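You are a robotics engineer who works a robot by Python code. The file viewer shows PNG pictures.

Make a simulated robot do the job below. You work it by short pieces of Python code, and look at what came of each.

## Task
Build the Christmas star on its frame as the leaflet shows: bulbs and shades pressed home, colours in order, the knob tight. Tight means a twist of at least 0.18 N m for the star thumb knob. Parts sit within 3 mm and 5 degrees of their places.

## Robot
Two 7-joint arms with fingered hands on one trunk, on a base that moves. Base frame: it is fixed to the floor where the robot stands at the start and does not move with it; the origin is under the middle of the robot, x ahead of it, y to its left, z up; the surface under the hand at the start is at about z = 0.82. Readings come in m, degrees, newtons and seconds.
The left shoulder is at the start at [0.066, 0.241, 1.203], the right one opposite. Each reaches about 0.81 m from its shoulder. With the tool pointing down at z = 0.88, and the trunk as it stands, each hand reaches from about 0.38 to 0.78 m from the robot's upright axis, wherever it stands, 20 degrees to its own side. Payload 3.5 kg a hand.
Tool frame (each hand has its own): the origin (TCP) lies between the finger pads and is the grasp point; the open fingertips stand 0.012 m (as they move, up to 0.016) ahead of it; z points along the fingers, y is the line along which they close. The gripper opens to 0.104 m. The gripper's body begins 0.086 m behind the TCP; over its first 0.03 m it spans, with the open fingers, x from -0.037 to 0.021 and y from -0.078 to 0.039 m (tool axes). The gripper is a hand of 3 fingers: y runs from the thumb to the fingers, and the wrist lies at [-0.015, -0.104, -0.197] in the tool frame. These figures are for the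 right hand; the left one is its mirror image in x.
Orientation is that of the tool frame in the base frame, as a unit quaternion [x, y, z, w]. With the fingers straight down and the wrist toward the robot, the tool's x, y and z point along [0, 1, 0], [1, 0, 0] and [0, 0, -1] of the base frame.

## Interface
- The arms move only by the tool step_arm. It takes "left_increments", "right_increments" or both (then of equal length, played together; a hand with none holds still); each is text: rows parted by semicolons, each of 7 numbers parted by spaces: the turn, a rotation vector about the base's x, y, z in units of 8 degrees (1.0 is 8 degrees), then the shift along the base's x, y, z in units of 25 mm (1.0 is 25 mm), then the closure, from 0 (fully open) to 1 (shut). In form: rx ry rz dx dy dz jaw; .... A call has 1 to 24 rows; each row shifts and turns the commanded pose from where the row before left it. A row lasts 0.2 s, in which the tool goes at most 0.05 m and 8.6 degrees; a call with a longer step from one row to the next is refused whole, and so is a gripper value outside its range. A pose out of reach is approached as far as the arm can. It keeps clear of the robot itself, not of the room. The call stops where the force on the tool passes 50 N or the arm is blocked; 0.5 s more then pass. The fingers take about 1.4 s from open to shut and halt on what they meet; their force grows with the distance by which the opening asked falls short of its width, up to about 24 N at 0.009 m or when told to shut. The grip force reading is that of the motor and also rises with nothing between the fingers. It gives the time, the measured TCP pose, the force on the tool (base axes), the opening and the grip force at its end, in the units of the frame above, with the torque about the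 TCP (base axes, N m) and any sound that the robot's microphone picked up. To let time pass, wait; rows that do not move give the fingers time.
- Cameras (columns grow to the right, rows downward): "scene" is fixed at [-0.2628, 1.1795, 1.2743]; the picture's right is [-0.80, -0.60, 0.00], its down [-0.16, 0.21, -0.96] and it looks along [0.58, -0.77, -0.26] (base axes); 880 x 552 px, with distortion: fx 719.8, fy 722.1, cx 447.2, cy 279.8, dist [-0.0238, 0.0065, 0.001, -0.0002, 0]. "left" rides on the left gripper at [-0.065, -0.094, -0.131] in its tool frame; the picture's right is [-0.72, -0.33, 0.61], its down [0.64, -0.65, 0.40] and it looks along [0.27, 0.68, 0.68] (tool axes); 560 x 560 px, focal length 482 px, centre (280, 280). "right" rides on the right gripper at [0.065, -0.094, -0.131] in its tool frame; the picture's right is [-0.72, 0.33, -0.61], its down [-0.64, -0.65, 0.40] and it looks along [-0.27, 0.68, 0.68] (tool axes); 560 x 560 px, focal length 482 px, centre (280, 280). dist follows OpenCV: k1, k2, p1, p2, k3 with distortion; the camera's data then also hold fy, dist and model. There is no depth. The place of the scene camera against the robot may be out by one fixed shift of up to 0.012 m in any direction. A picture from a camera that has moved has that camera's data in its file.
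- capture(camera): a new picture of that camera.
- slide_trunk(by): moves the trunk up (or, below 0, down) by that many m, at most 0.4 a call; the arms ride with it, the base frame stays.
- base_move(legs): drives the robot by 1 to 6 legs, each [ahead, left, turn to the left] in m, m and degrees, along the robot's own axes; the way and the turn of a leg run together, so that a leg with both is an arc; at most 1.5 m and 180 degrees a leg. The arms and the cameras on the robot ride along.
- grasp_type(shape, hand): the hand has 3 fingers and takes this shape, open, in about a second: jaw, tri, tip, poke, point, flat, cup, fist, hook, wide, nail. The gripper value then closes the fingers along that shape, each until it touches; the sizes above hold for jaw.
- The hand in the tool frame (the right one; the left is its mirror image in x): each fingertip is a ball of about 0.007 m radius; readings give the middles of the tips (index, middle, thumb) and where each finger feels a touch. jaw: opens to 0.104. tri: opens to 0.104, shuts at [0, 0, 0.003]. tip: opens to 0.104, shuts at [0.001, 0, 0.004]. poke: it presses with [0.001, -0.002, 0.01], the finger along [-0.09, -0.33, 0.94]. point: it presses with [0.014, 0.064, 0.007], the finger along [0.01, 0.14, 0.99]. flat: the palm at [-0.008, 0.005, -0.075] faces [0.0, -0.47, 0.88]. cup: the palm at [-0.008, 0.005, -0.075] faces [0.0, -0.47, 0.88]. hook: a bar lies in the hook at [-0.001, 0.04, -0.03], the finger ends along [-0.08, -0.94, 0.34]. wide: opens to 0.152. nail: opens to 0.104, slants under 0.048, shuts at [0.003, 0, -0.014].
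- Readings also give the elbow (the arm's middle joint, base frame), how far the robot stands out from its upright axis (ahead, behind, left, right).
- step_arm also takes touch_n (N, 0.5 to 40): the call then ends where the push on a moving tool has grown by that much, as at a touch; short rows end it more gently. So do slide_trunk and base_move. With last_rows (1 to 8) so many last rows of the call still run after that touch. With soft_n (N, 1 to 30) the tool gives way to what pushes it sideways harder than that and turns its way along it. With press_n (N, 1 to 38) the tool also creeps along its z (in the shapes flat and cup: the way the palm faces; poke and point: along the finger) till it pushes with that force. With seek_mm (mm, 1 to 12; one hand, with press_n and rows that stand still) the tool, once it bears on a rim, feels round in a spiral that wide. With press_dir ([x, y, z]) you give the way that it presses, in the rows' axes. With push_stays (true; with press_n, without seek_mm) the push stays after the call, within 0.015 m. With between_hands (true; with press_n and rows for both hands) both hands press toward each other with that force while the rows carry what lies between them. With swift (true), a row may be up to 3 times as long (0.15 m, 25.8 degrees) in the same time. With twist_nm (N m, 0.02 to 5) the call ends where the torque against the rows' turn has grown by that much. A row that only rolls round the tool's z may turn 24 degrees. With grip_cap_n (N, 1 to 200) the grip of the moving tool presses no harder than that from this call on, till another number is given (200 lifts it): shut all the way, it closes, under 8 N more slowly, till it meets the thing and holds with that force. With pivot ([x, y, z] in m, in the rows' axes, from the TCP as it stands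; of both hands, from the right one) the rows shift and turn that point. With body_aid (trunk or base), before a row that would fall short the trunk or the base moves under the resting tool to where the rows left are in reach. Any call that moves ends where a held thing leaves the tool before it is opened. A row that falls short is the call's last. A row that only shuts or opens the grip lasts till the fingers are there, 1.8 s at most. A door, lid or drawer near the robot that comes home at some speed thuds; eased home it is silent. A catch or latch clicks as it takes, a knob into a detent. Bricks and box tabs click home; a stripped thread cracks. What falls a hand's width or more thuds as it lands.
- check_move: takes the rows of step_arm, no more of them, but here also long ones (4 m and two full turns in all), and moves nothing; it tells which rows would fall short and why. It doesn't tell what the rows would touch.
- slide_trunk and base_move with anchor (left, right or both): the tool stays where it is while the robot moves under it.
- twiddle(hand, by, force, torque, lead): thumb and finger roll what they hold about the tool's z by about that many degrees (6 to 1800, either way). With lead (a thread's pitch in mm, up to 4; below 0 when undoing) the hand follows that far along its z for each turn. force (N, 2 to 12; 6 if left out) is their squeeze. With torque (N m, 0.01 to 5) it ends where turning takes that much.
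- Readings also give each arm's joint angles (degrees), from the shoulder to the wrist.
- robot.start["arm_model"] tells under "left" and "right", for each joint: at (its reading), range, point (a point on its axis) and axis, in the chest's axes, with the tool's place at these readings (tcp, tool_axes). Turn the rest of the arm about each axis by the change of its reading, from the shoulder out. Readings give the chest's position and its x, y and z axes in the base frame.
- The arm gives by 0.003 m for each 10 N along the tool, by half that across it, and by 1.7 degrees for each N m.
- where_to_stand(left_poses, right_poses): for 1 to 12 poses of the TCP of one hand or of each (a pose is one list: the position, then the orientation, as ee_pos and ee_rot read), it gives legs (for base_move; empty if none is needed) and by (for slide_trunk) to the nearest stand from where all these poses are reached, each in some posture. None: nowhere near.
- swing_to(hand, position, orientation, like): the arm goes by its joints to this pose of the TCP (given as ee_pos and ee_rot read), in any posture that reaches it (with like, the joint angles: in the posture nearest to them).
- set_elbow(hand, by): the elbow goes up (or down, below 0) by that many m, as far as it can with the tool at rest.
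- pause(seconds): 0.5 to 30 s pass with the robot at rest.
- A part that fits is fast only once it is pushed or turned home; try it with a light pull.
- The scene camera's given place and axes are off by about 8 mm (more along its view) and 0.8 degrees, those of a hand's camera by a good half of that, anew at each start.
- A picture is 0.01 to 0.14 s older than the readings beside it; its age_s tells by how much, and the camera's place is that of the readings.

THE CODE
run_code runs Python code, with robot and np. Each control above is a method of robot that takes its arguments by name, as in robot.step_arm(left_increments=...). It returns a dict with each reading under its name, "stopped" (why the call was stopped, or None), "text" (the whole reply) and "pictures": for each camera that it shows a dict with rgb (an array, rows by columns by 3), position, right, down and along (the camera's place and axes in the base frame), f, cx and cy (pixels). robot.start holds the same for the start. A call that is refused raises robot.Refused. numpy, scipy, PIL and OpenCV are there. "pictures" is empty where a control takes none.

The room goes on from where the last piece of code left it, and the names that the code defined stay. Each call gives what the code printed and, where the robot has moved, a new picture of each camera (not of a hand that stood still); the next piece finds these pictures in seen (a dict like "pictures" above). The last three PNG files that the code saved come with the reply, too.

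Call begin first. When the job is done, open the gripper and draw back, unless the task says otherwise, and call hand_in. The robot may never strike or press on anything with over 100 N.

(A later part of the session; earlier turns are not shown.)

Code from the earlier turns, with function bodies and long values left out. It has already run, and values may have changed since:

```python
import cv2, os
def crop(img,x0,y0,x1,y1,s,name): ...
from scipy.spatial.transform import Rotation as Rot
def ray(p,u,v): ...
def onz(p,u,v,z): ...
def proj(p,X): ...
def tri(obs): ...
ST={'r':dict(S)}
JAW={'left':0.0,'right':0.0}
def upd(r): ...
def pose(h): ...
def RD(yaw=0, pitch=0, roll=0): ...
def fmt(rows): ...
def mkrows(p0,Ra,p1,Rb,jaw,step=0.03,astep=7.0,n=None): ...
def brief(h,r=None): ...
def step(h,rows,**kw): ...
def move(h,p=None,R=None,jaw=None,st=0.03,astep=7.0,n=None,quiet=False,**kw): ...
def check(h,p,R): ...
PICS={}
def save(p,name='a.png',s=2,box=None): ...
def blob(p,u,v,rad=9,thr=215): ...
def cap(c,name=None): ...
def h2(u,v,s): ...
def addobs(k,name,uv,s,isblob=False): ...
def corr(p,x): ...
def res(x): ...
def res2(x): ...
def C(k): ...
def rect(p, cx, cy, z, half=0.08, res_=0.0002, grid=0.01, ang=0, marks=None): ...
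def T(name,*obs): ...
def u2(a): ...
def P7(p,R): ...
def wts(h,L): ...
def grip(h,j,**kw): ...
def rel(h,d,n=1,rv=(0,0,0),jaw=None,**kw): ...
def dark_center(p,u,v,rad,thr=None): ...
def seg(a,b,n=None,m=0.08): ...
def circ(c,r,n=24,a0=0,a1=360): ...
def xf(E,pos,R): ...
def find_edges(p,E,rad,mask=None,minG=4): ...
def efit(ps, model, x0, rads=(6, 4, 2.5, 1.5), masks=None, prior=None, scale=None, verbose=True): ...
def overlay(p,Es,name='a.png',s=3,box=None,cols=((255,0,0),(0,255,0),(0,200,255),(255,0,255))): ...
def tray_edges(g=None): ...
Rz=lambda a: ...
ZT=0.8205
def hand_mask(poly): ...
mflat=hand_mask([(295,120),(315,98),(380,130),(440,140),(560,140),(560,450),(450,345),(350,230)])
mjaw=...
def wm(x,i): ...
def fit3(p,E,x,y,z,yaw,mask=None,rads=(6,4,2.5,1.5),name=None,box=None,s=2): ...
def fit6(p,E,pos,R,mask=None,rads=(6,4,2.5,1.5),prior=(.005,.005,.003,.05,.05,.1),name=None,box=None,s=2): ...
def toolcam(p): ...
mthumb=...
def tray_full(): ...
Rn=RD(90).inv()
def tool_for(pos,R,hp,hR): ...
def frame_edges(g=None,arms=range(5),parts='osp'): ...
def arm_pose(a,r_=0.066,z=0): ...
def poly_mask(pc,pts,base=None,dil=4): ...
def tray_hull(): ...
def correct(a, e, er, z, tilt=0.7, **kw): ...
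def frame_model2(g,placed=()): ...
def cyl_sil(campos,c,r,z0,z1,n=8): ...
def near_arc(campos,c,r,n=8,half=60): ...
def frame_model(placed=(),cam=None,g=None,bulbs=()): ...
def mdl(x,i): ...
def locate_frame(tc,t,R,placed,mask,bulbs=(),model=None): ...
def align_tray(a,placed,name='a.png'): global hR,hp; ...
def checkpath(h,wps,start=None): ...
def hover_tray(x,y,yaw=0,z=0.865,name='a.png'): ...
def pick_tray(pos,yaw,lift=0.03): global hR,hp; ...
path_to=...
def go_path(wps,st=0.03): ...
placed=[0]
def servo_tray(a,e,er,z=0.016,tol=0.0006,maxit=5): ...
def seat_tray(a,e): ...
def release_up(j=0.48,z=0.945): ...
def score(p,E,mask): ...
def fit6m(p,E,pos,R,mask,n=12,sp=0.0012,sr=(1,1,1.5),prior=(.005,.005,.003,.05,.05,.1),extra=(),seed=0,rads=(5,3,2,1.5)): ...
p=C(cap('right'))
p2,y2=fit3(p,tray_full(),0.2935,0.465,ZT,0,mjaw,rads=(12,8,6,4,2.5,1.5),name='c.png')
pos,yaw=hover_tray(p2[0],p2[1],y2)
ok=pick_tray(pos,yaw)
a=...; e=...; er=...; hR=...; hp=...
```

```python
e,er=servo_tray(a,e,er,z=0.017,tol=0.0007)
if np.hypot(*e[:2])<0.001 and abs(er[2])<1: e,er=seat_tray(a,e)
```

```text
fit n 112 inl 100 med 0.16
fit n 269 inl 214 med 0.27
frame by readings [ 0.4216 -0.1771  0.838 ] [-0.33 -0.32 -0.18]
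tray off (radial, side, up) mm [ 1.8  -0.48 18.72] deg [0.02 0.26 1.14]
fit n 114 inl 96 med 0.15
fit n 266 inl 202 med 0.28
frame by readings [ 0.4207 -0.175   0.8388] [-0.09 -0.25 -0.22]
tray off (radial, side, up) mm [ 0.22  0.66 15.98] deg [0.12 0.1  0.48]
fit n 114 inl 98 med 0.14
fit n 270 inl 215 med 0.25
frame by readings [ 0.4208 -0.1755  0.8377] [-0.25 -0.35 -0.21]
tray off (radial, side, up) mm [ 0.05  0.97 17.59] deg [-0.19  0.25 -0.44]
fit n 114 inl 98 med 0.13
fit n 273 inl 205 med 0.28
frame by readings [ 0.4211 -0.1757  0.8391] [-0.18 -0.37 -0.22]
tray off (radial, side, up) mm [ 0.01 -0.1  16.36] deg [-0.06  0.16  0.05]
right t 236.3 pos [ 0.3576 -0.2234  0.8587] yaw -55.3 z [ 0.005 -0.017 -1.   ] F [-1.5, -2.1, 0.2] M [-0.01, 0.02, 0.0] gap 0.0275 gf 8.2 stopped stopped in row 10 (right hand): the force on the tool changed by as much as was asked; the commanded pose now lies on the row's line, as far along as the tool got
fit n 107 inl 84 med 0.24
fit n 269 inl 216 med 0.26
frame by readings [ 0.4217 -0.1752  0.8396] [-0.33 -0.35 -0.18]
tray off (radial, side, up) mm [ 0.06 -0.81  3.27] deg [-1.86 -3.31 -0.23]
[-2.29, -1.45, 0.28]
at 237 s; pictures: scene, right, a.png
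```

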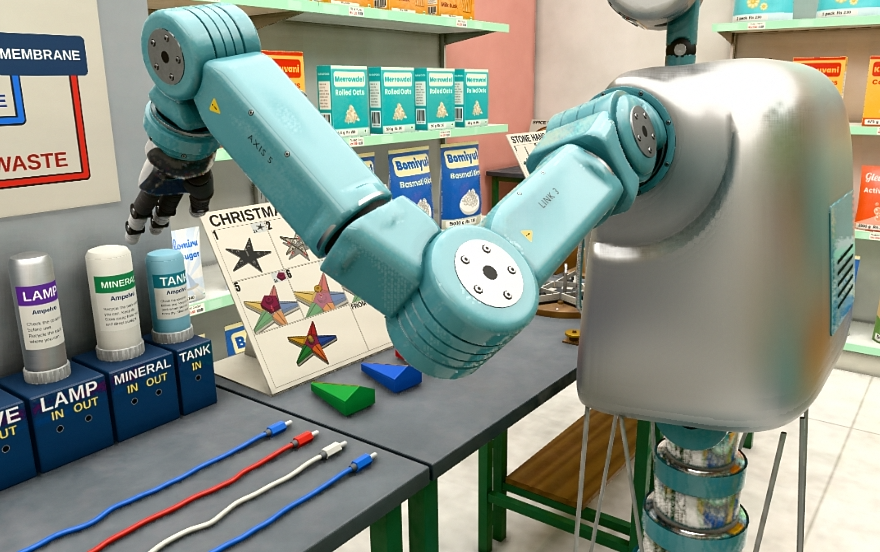

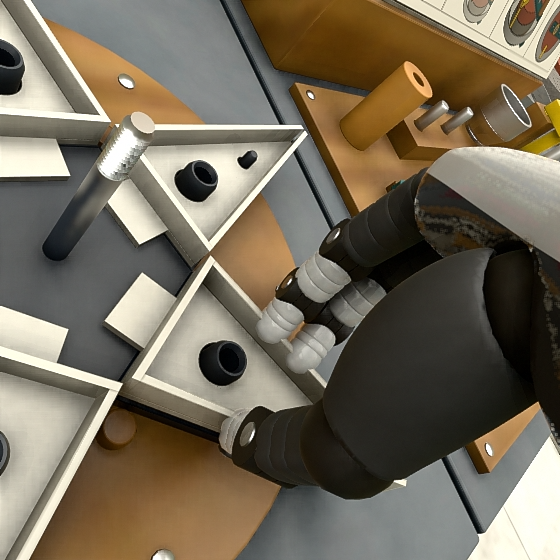

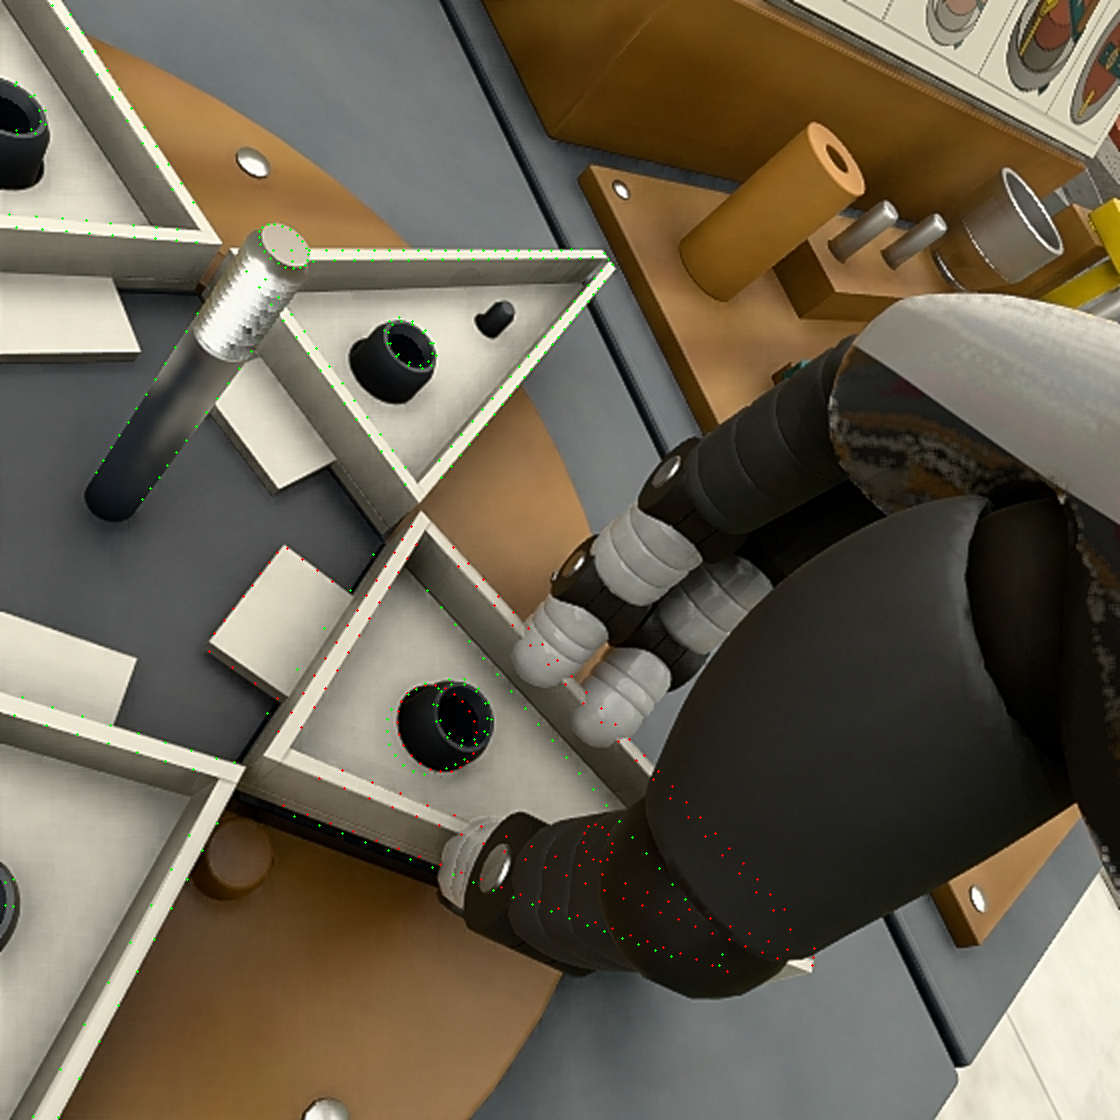

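```python
print(ST['r'].get('right_touch'))
grip('right',0.5); r=rel('right',[0,0,0.025],n=4); brief('right')
upd(robot.pause(seconds=0.5)); p=cap('right'); tc=toolcam(p); t,R=pose('right')
fp,fR,E=locate_frame(tc,t,R,placed,mjaw)
tp,tR=fit6m(tc,tray_full(),fp+fR.apply(0.066*u2(a)),fR*Rz(a),mjaw,n=8)
print((Rz(-a).apply(fR.inv().apply(tp-fp)-0.066*u2(a))*1000).round(2),(Rz(-a)*fR.inv()*tR).as_rotvec(degrees=True))
overlay(tc,[xf(tray_full(),tp,tR),xf(E,fp,fR)],'a.png',2)
```

```text
[[0.0058, 0.0181, 0.0044], [-0.0083, 0.0141, 0.0088], [-0.0004, -0.023, 0.0029]]
right t 239.4 pos [ 0.3595 -0.2245  0.8825] yaw -55.2 z [ 0.005 -0.017 -1.   ] F [-0.1, -0.7, 0.5] M [-0.02, 0.01, -0.03] gap 0.0517 gf 0.0 stopped None
fit n 305 inl 237 med 0.31
best score 96.9
[ 0.01 -0.56  1.39] [-0.3284 -0.5971 -0.4233]
at 240 s; pictures: scene, right, a.png
```

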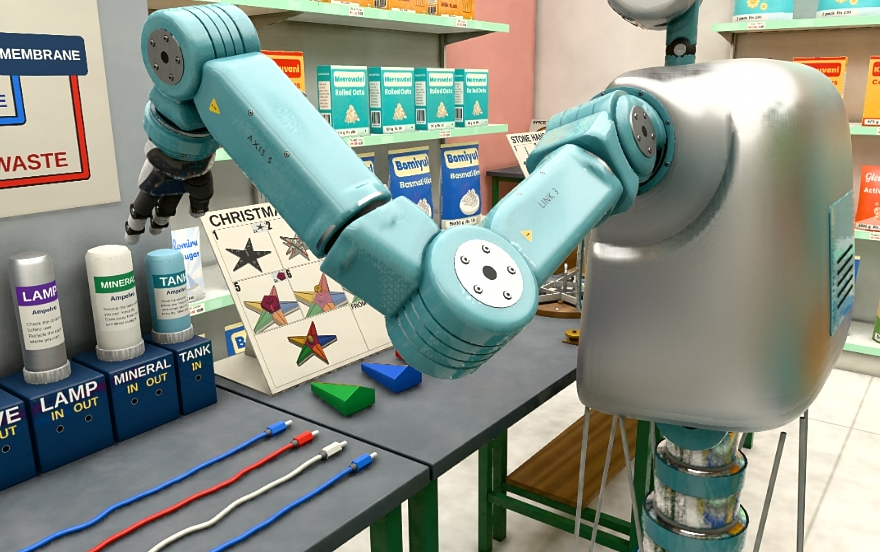

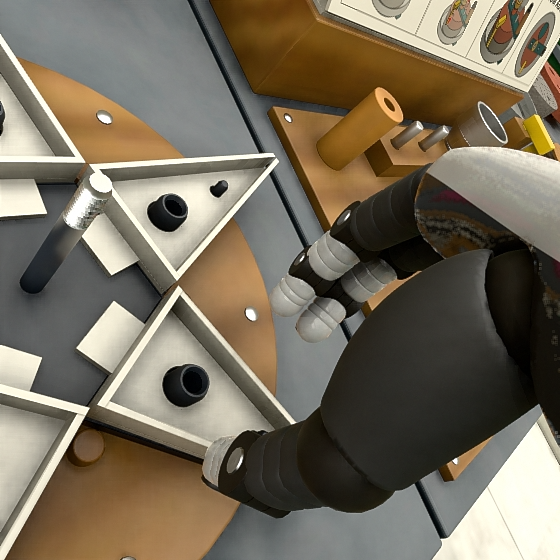

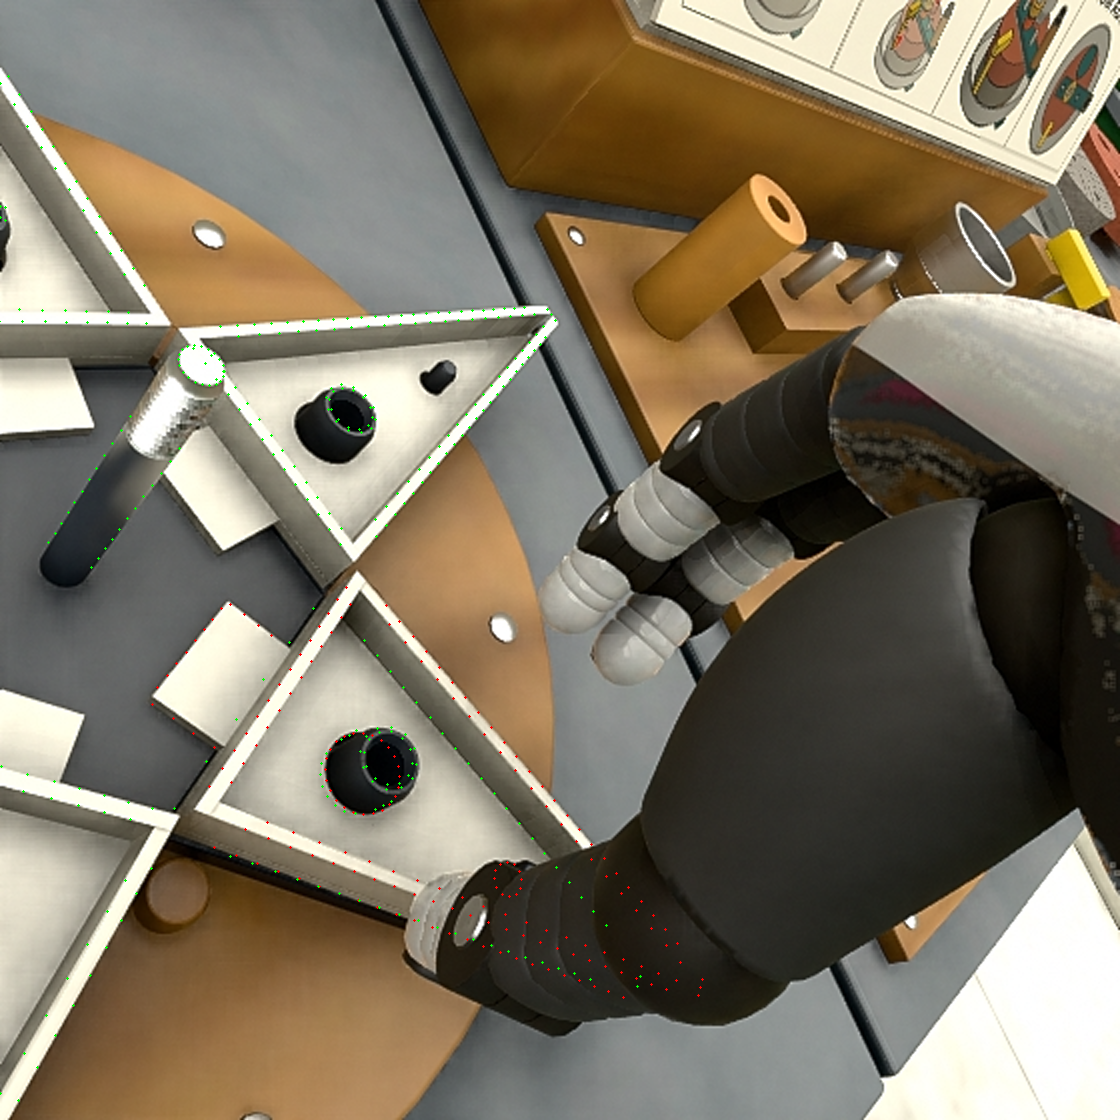

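```python
placed.append(-144)
rel('right',[0,0,0.08],n=4)
go_path([([0.37,-0.22,1.0],RD(-5,-10)),([0.39,-0.22,1.0],RD(45,-20))])
upd(robot.grasp_type(shape='flat',hand='right')); JAW['right']=0
upd(robot.pause(seconds=0.5)); p=cap('right','k1'); tc=toolcam(p); t,R=pose('right')
fp,fR,E=locate_frame(tc,t,R,placed,mflat)
Es=[]
for a in placed:
    tp,tR=fit6m(tc,tray_edges(),fp+fR.apply(0.066*u2(a)),fR*Rz(a),mflat,n=0,rads=(2.5,2,1.5)); Es.append(xf(tray_edges(),tp,tR))
    print(a,(Rz(-a).apply(fR.inv().apply(tp-fp)-0.066*u2(a))*1000).round(2),(Rz(-a)*fR.inv()*tR).as_rotvec(degrees=True).round(2))
save(p,'a.png',2)
go_path([([0.60,-0.16,0.95],RD(60,-5))])
upd(robot.pause(seconds=0.5)); p=cap('right','b1'); save(p,'b.png',2)
```

```text
right t 245.2 pos [ 0.39   -0.2202  0.9991] yaw 45.0 z [-0.24  -0.244 -0.94 ] F [0.3, 0.0, -0.2] M [0.02, -0.01, -0.02] gap 0.0517 gf 0.0 stopped None
[69.8, 87.3, -58.8, 107.7, 97.1, -78.4, -25.2] [0.108, -0.3214, 1.1989]
fit n 738 inl 604 med 0.25
best score 137.8
0 [-0.   -0.18 -0.32] [ 0.45 -0.78  0.43]
best score 127.6
144 [-0.08 -0.46 -0.41] [-0.94 -0.5   0.33]
best score 135.7
72 [ 0.37 -0.25 -0.08] [-0.37 -0.57  1.06]
best score 137.0
-72 [ 0.11  0.25 -0.25] [ 0.55 -0.54 -0.29]
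best score 144.0
-144 [-0.02  0.26  0.39] [ 0.5   0.02 -0.3 ]
right t 248.7 pos [ 0.6031 -0.1611  0.9519] yaw 60.1 z [-0.044 -0.073 -0.996] F [0.7, 0.4, -0.3] M [-0.01, 0.0, -0.01] gap 0.0 gf 0.0 stopped None
[79.3, 43.9, -59.4, 46.8, 96.9, -78.5, -63.0] [0.2962, -0.2126, 1.1466]
at 249 s; pictures: scene, right, a.png, b.png
```

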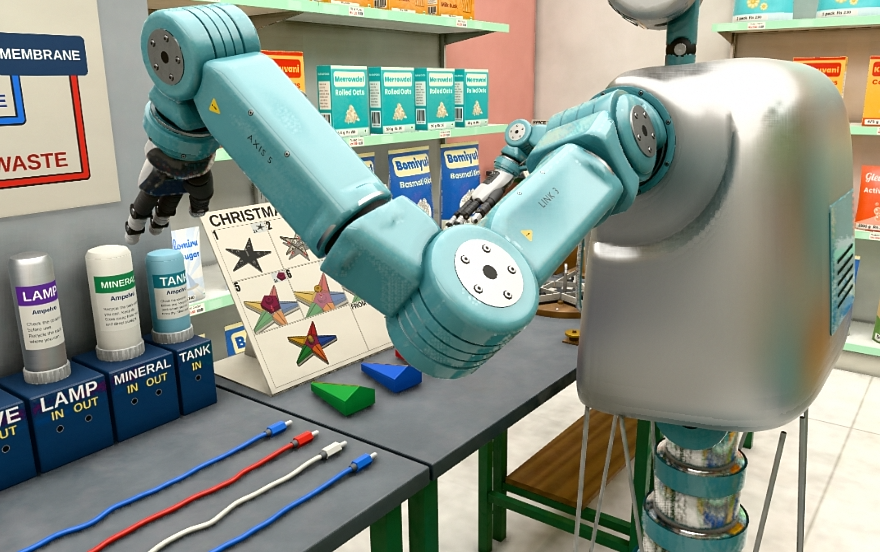

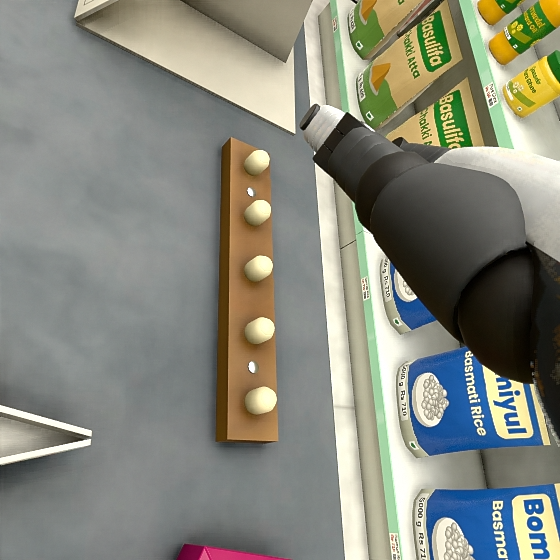

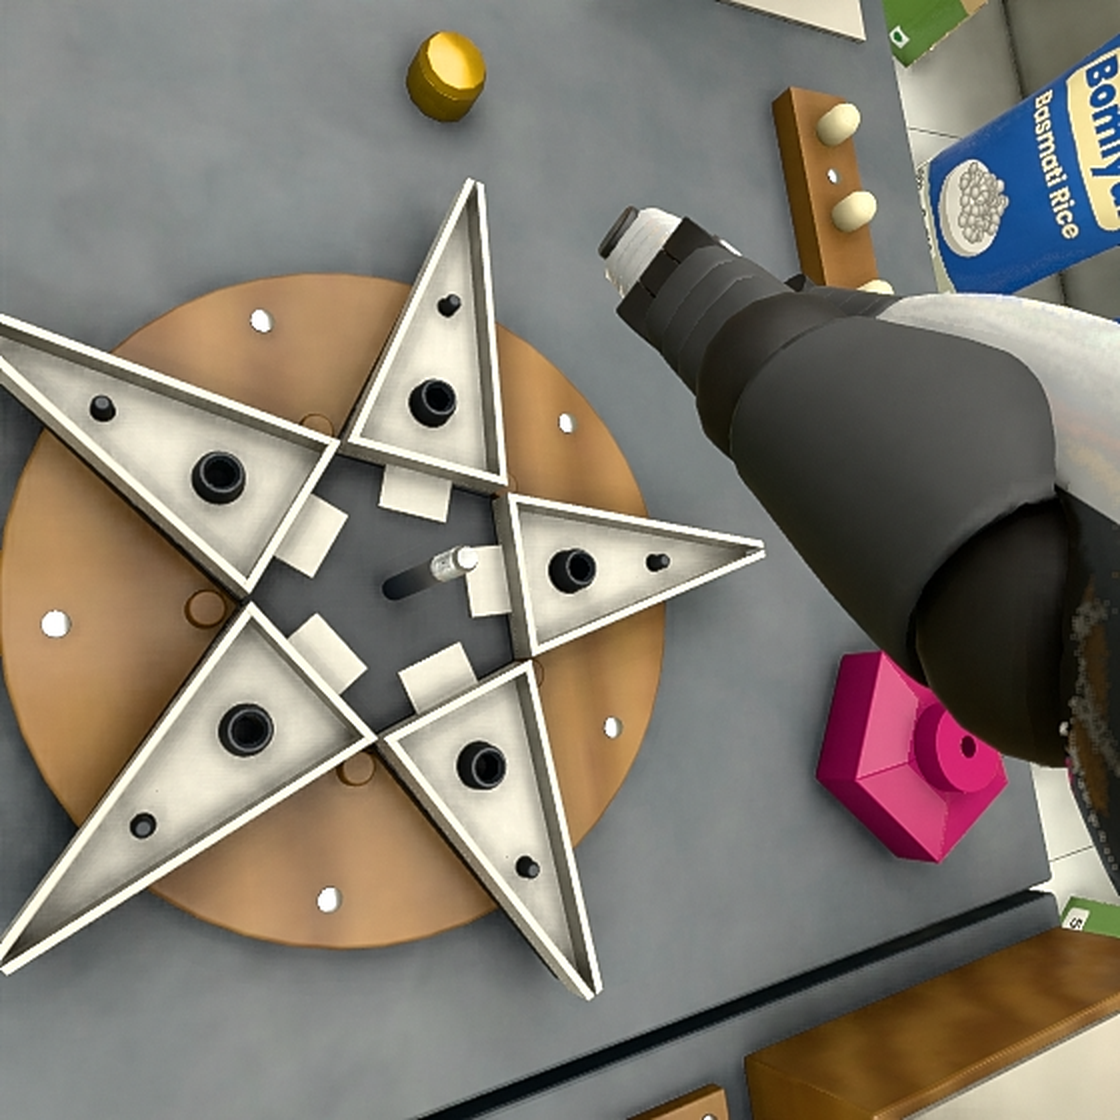

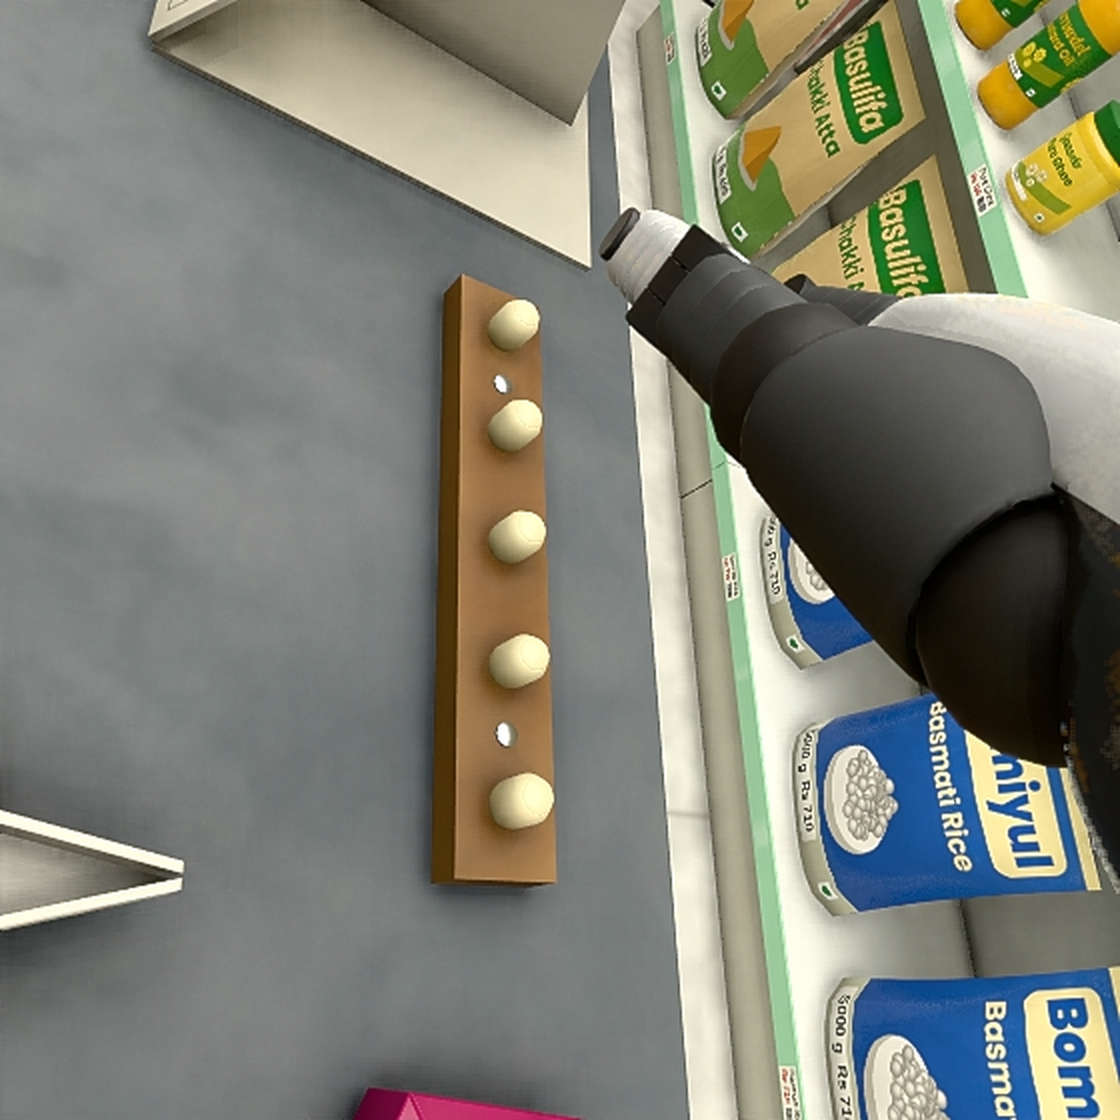

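```python
wp=[([0.585,-0.13,0.90],RD(10,10))]
print(checkpath('right',wp)); go_path(wp)
upd(robot.pause(seconds=0.5)); p=cap('right','b2'); save(p,'a.png',2)
save(PICS['b1'],'b.png',6,(200,290,300,450))
```

```text
[24] every row is in reach
right t 251.2 pos [ 0.5817 -0.1295  0.8993] yaw 9.8 z [ 0.169  0.03  -0.985] F [-0.5, -0.4, 0.3] M [0.03, 0.03, 0.0] gap 0.0 gf 0.1 stopped None
[57.8, 63.5, -62.3, 95.9, 50.4, -40.3, 31.1] [0.196, -0.2782, 1.117]
at 252 s; pictures: scene, right, a.png, b.png
```

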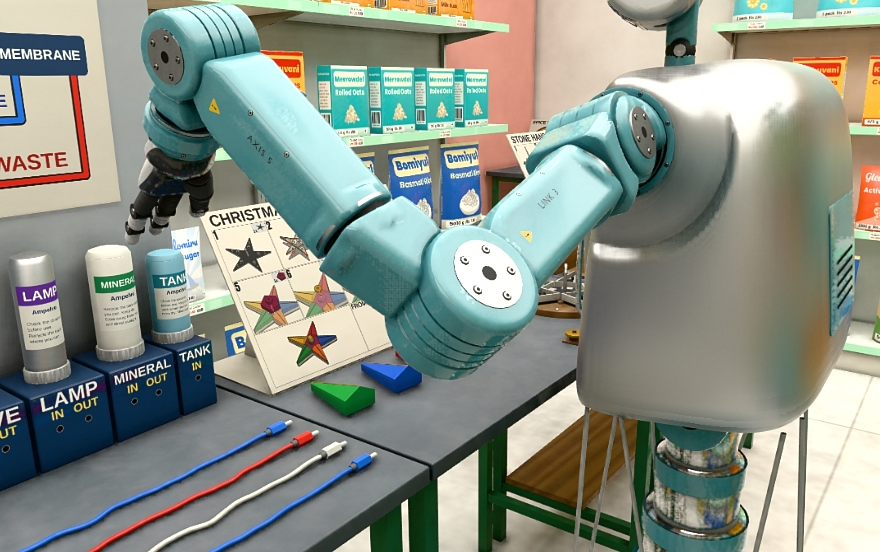

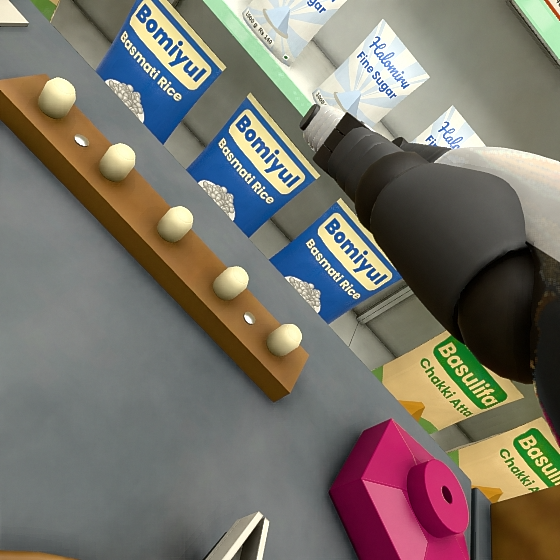

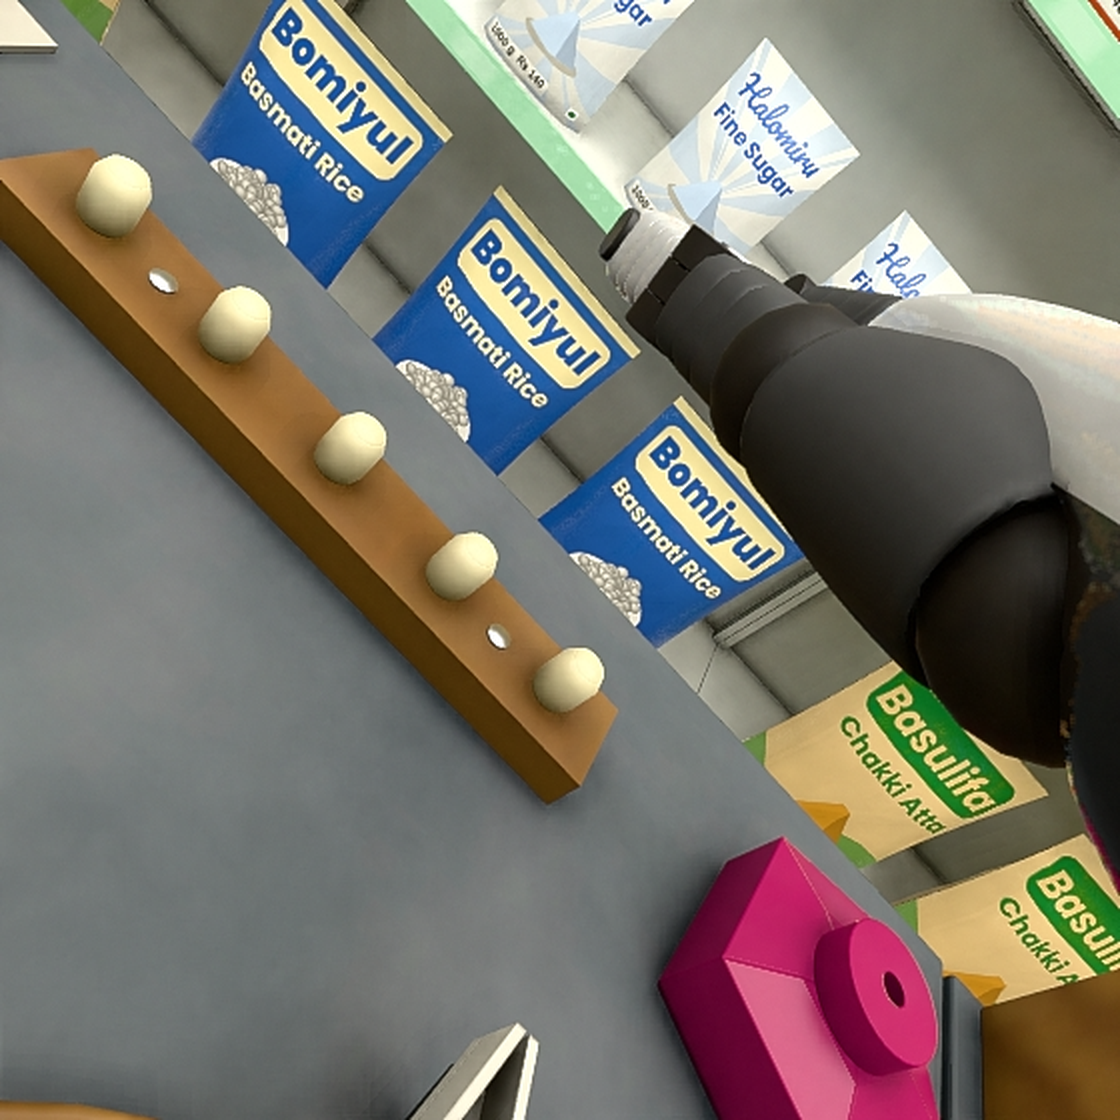

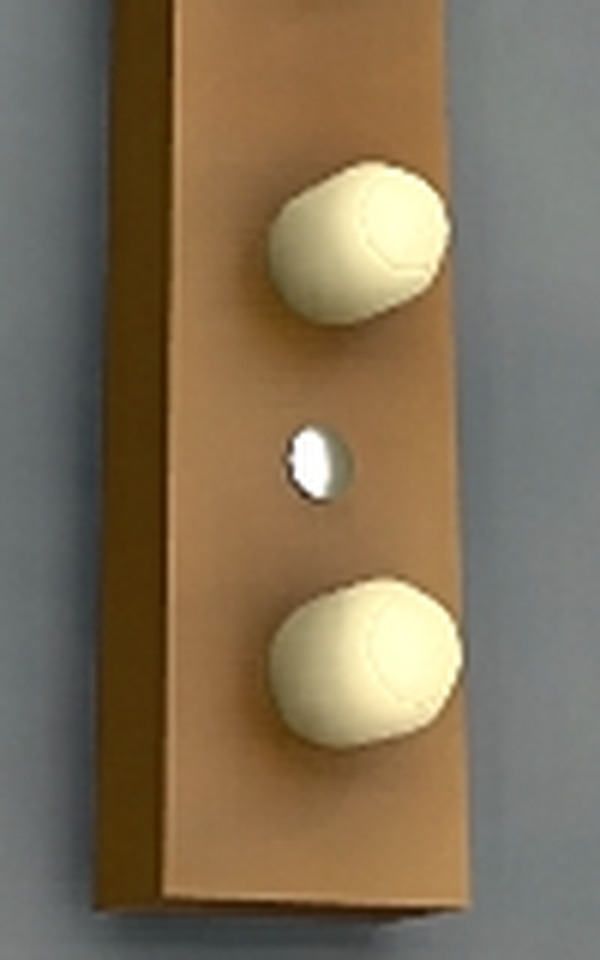

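```python
def rev_pts(prof,n=36):
    t=np.linspace(0,2*np.pi,n,endpoint=False)
    return np.vstack([np.stack([r*np.cos(t),r*np.sin(t),z+0*t],1) for r,z in prof])
def sil(p,P,n=40):
    # outline of a convex point set: n points by angle round its middle, as edges in 3D
    uv=proj(p,P); h=cv2.convexHull(uv.astype(np.float32),returnPoints=False)[:,0]; U=uv[h]; X=P[h]
    c=U.mean(0) if False else (U.max(0)+U.min(0))/2
    ang=np.arctan2(*(U-c).T[::-1]); o=np.argsort(ang); ang=ang[o];U=U[o];X=X[o]
    out=[]
    for a_ in np.linspace(-np.pi,np.pi,n,endpoint=False)+0.01:
        j=np.searchsorted(ang,a_)%len(ang); i=j-1
        d=np.array([np.cos(a_),np.sin(a_)]); e_=U[j]-U[i]; w=U[i]-c
        s_=-(w[0]*d[1]-w[1]*d[0])/(e_[0]*d[1]-e_[1]*d[0]+1e-12); t=X[j]-X[i]
        out.append(np.r_[X[i]+s_*t,t/np.linalg.norm(t)])
    return np.array(out)
BG=np.array([0.0055,0.0075,0.003,0.012,0.0045,0.016])
def bulb_prof(g=None):
    r0,r1,z1,z2,r3,z3=BG if g is None else g
    return [(r0,0),(r1,z1),(r1,z2),(r3,z3)]
ks=['b1','b2','k1','f5']; ps=[C(k) for k in ks]
for i,(a_,b_) in enumerate([((514,324),(114,195)),((516,425),(235,324)),((518,537),(350,448)),((520,660),(462,566)),((522,801),(569,680))]):
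    T('bulb',('b1',*a_,2),('b2',*b_,2))
T('rack corner',('b1',455,880,2),('b2',581,785,2)); T('screw',('b1',506,734,2),('b2',498,636,2))
def mdl(x,i):
    d=x[17+3*i:20+3*i]
    return np.vstack([sil(ps[i],rev_pts(bulb_prof(x[:6]))+[x[6+2*j],x[7+2*j],x[16]]+d) for j in range(5)])
x0=np.r_[BG,np.array([[0.670,0.0275-0.044*j] for j in range(5)]).ravel(),0.834,np.zeros(12)]
x=efit(ps,mdl,x0,rads=(6,4,2.5,1.5),masks=[mflat]*4,prior=[.002]*6+[.005]*10+[.002]+[.0006]*12)
print(x[:6]*1000,x[6:16].reshape(-1,2),x[16],x[17:]*1000)
overlay(ps[0],[mdl(x,0)],'a.png',4,(200,130,320,450)); overlay(ps[1],[mdl(x,1)],'b.png',4,(20,60,320,380))
```

```text
bulb [0.6721 0.0296 0.8406] [-0.   0.  -0.  -0.1]
bulb [ 0.6724 -0.0148  0.8404] [-0.1  0.1 -0.  -0.1]
bulb [ 0.6728 -0.0591  0.8399] [-0.2  0.2  0.  -0.3]
bulb [ 0.6718 -0.1036  0.8411] [-0.4  0.4  0.1 -0.5]
bulb [ 0.6718 -0.1481  0.841 ] [-0.4  0.3  0.1 -0.4]
rack corner [ 0.6542 -0.1703  0.8323] [ 0.1 -0.  -0.   0.2]
screw [ 0.6716 -0.1257  0.833 ] [-0.1  0.1  0.  -0. ]
fit n 710 inl 677 med 0.08
[ 6.2655  7.4746  1.975  11.693   5.5772 15.649 ] [[ 0.6707  0.0276]
 [ 0.6706 -0.0164]
 [ 0.6706 -0.0604]
 [ 0.6706 -0.1044]
 [ 0.6706 -0.1484]] 0.8349988625069924 [ 0.2969  0.3011  0.1895 -0.1697  0.8199 -0.206  -0.0603 -0.3198 -0.1938  0.038  -0.2458  0.4746]
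at 252 s; pictures: a.png, b.png
```

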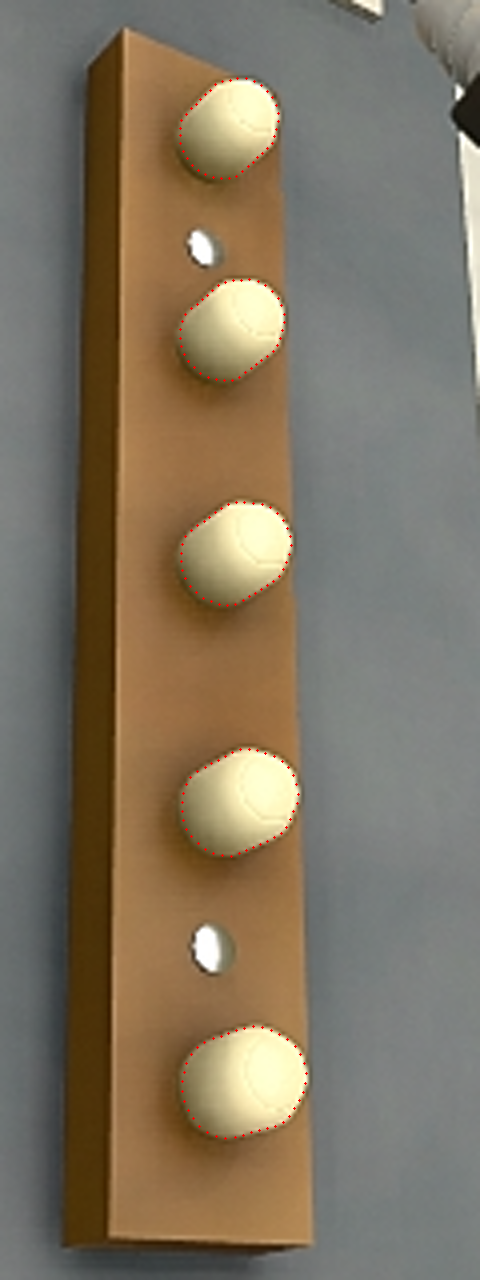

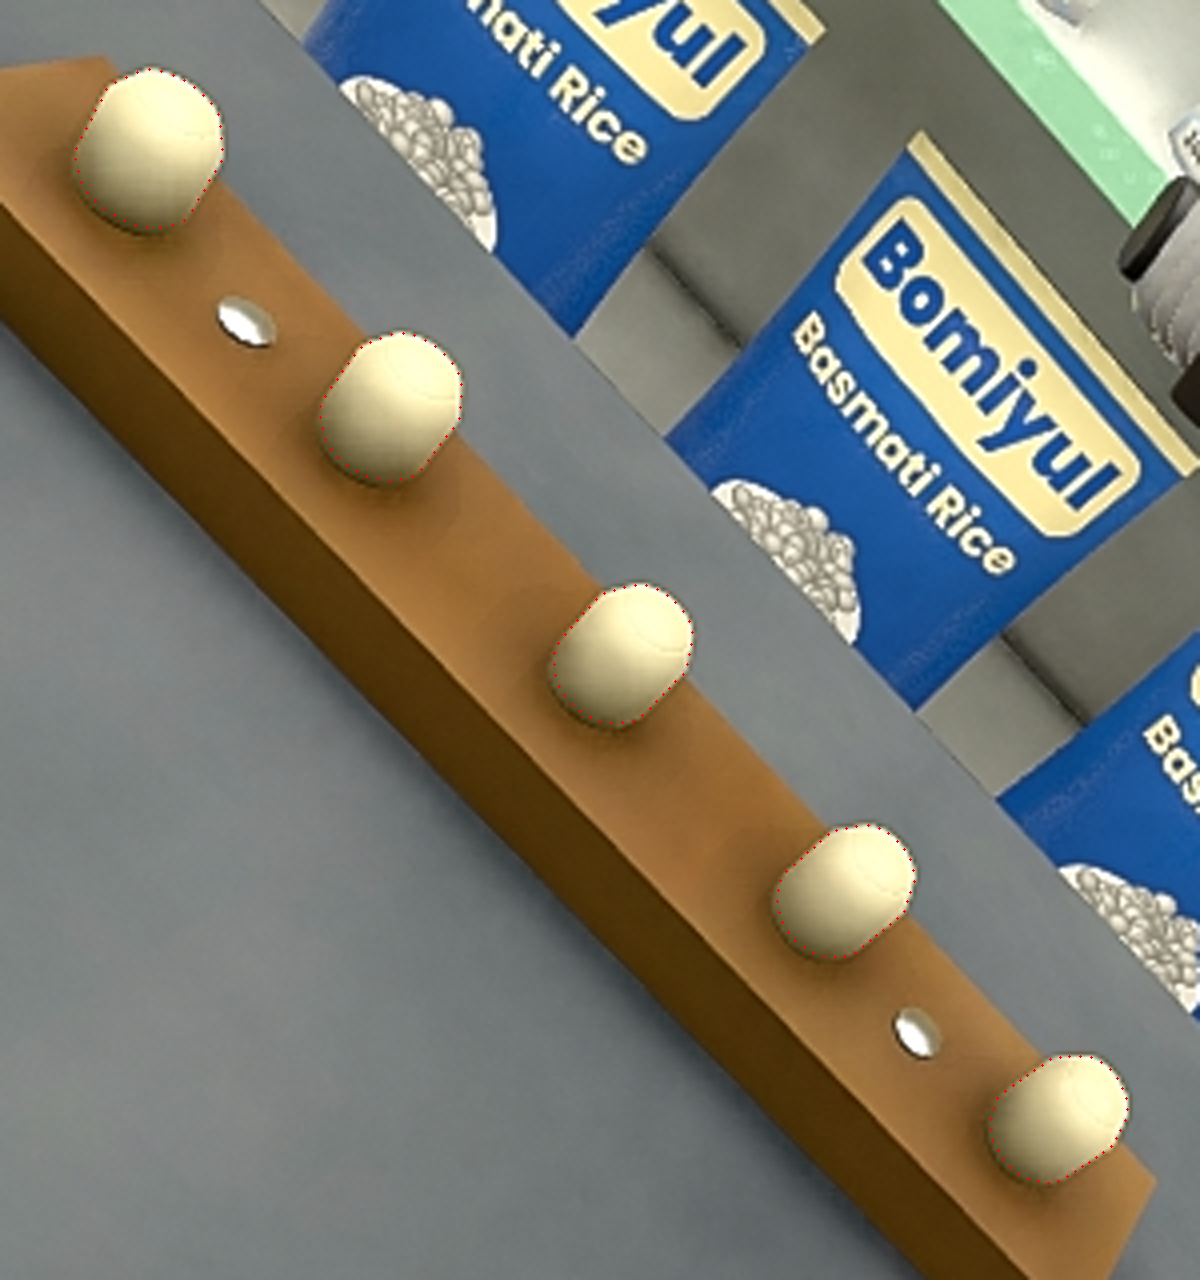

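```python
BG=x[:6].copy(); BZ=0.835; BULBS=[np.array([0.6706,0.0276-0.044*j,BZ]) for j in range(5)]
rel('right',[0,0,0.02],n=2)
upd(robot.grasp_type(shape='tri',hand='right')); JAW['right']=0
for j in (0.7,0.85,1.0):
    r=grip('right',j,grip_cap_n=5); print(j,r['right_finger_gap'],r['right_fingertips'])
grip('right',0.68)
wp=[([0.6706,-0.1484,0.90],RD(10)),([0.6706,-0.1484,0.846],RD(10))]
print(checkpath('right',wp))
go_path([([0.6706,-0.1484,0.90],RD(10)),([0.6706,-0.1484,0.875],RD(10))])
upd(robot.pause(seconds=0.5)); p=cap('right'); save(p,'a.png',2)
```

```text
0.7 0.0306 [[0.0087, 0.0233, 0.0037], [-0.0088, 0.0231, 0.0043], [0.0007, -0.024, 0.0028]]
0.85 0.0159 [[0.0088, 0.0152, 0.0045], [-0.0089, 0.0146, 0.0036], [0.0003, -0.0154, 0.0031]]
1.0 0.0 [[0.0083, 0.0015, 0.0036], [-0.0087, 0.0052, 0.0033], [-0.0012, -0.0057, 0.0033]]
[12, 24] every row is in reach
right t 260.5 pos [ 0.6723 -0.149   0.8758] yaw 10.1 z [ 0.003  0.    -1.   ] F [-0.6, 0.0, -0.2] M [-0.02, 0.02, -0.01] gap 0.0305 gf 0.2 stopped None
[71.0, 40.1, -63.7, 51.7, 70.7, -47.2, -2.5] [0.2934, -0.1968, 1.1083]
at 261 s; pictures: scene, right, a.png
```

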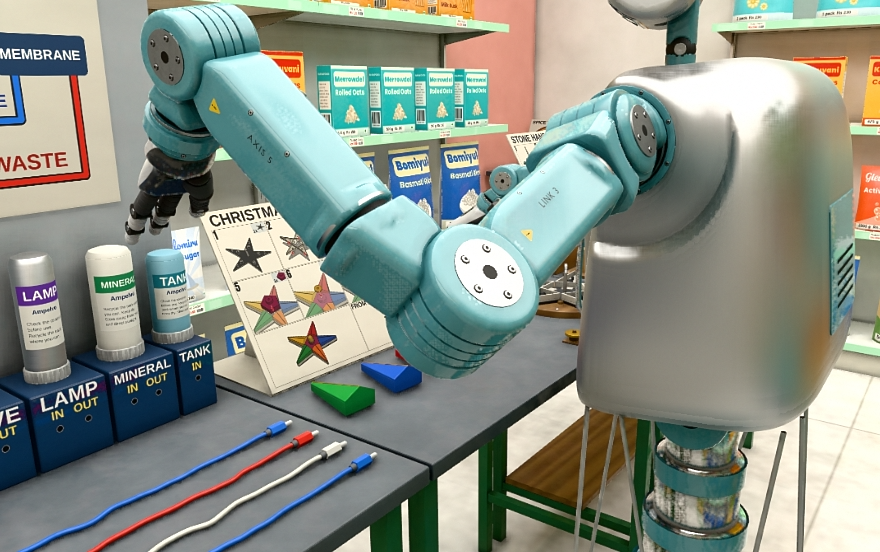

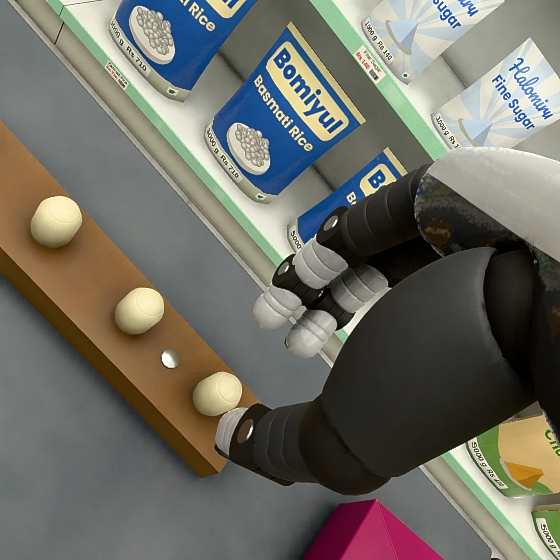

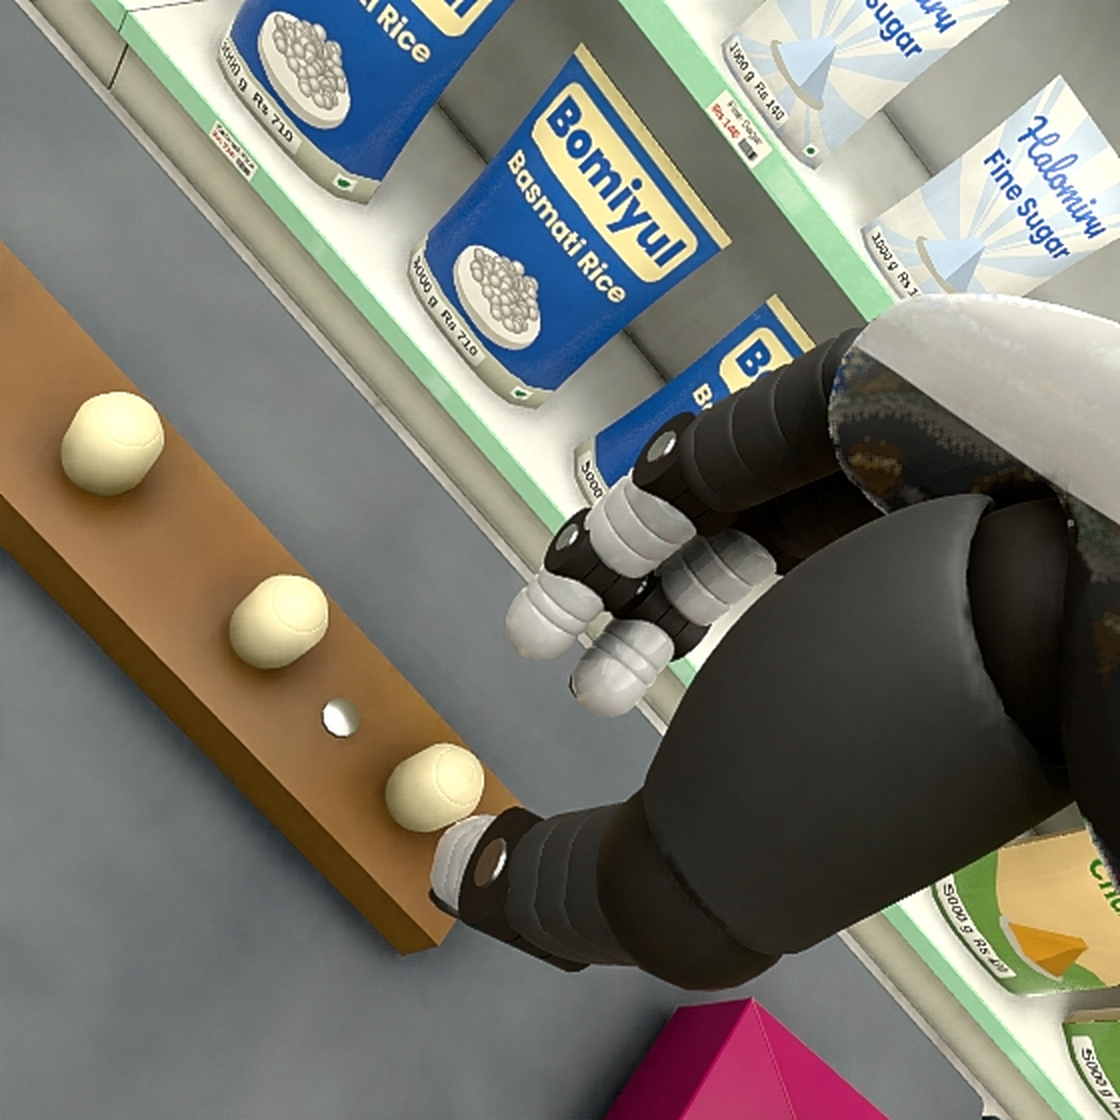

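```python
mtri=hand_mask([(248,310),(275,255),(320,210),(420,160),(450,140),(560,140),(560,440),(400,482),(355,500),(280,492),(212,458),(212,420),(235,402),(315,395),(322,360),(295,362),(280,335)])
def fit_rev(tc,P,pos,R,mask,offs=(np.zeros(3),),rads=(10,6,4,2.5,1.5),prior=(.004,.004,.001),name=None,tilt=None):
    def m(q,i):
        Rq=R if tilt is None else Rot.from_rotvec([q[3],q[4],0])*R
        return np.vstack([sil(tc,Rq.apply(P+o)+pos+q[:3]) for o in offs])
    q=efit([tc],m,np.zeros(3 if tilt is None else 5),rads=rads,masks=[mask],prior=prior if tilt is None else list(prior)+[tilt]*2,scale=None if tilt is None else [.001]*3+[.05]*2)
    if name: overlay(tc,[m(q,0)],name,4,(140,270,380,470))
    return pos+q[:3],(R if tilt is None else Rot.from_rotvec([q[3],q[4],0])*R)
BP=rev_pts(bulb_prof())
def see_bulb(j,name='a.png'):
    upd(robot.pause(seconds=0.5)); tc=toolcam(cap('right')); t,R=pose('right')
    offs=[BULBS[k]-BULBS[j] for k in range(max(0,j-2),j+1)]
    bp,_=fit_rev(tc,BP,R.inv().apply(BULBS[j]-t),R.inv(),mtri,offs,name=name,prior=(.004,.004,.0008))
    print('bulb in tool',bp*1000,'base',t+R.apply(bp)); return bp
BT=np.array([0,0.0012,0.0112])
bp=see_bulb(4)
t,R=pose('right'); d=R.apply(bp-BT); rel('right',[d[0],d[1],-0.008],n=2); r=rel('right',[0,0,d[2]+0.008],n=6,touch_n=2); brief('right')
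bp=see_bulb(4)
```

```text
fit n 117 inl 94 med 0.15
bulb in tool [ 2.0701 -1.3088 40.4548] base [ 0.6704 -0.1477  0.8352]
right t 263.7 pos [ 0.6674 -0.1485  0.8464] yaw 10.1 z [ 0.003 -0.003 -1.   ] F [-0.5, 0.8, 0.7] M [-0.01, 0.01, 0.03] gap 0.0305 gf 0.2 stopped None
fit n 117 inl 97 med 0.16
bulb in tool [-0.004   1.7787 13.078 ] base [ 0.6691 -0.1484  0.8333]
at 264 s; pictures: scene, right, a.png
```

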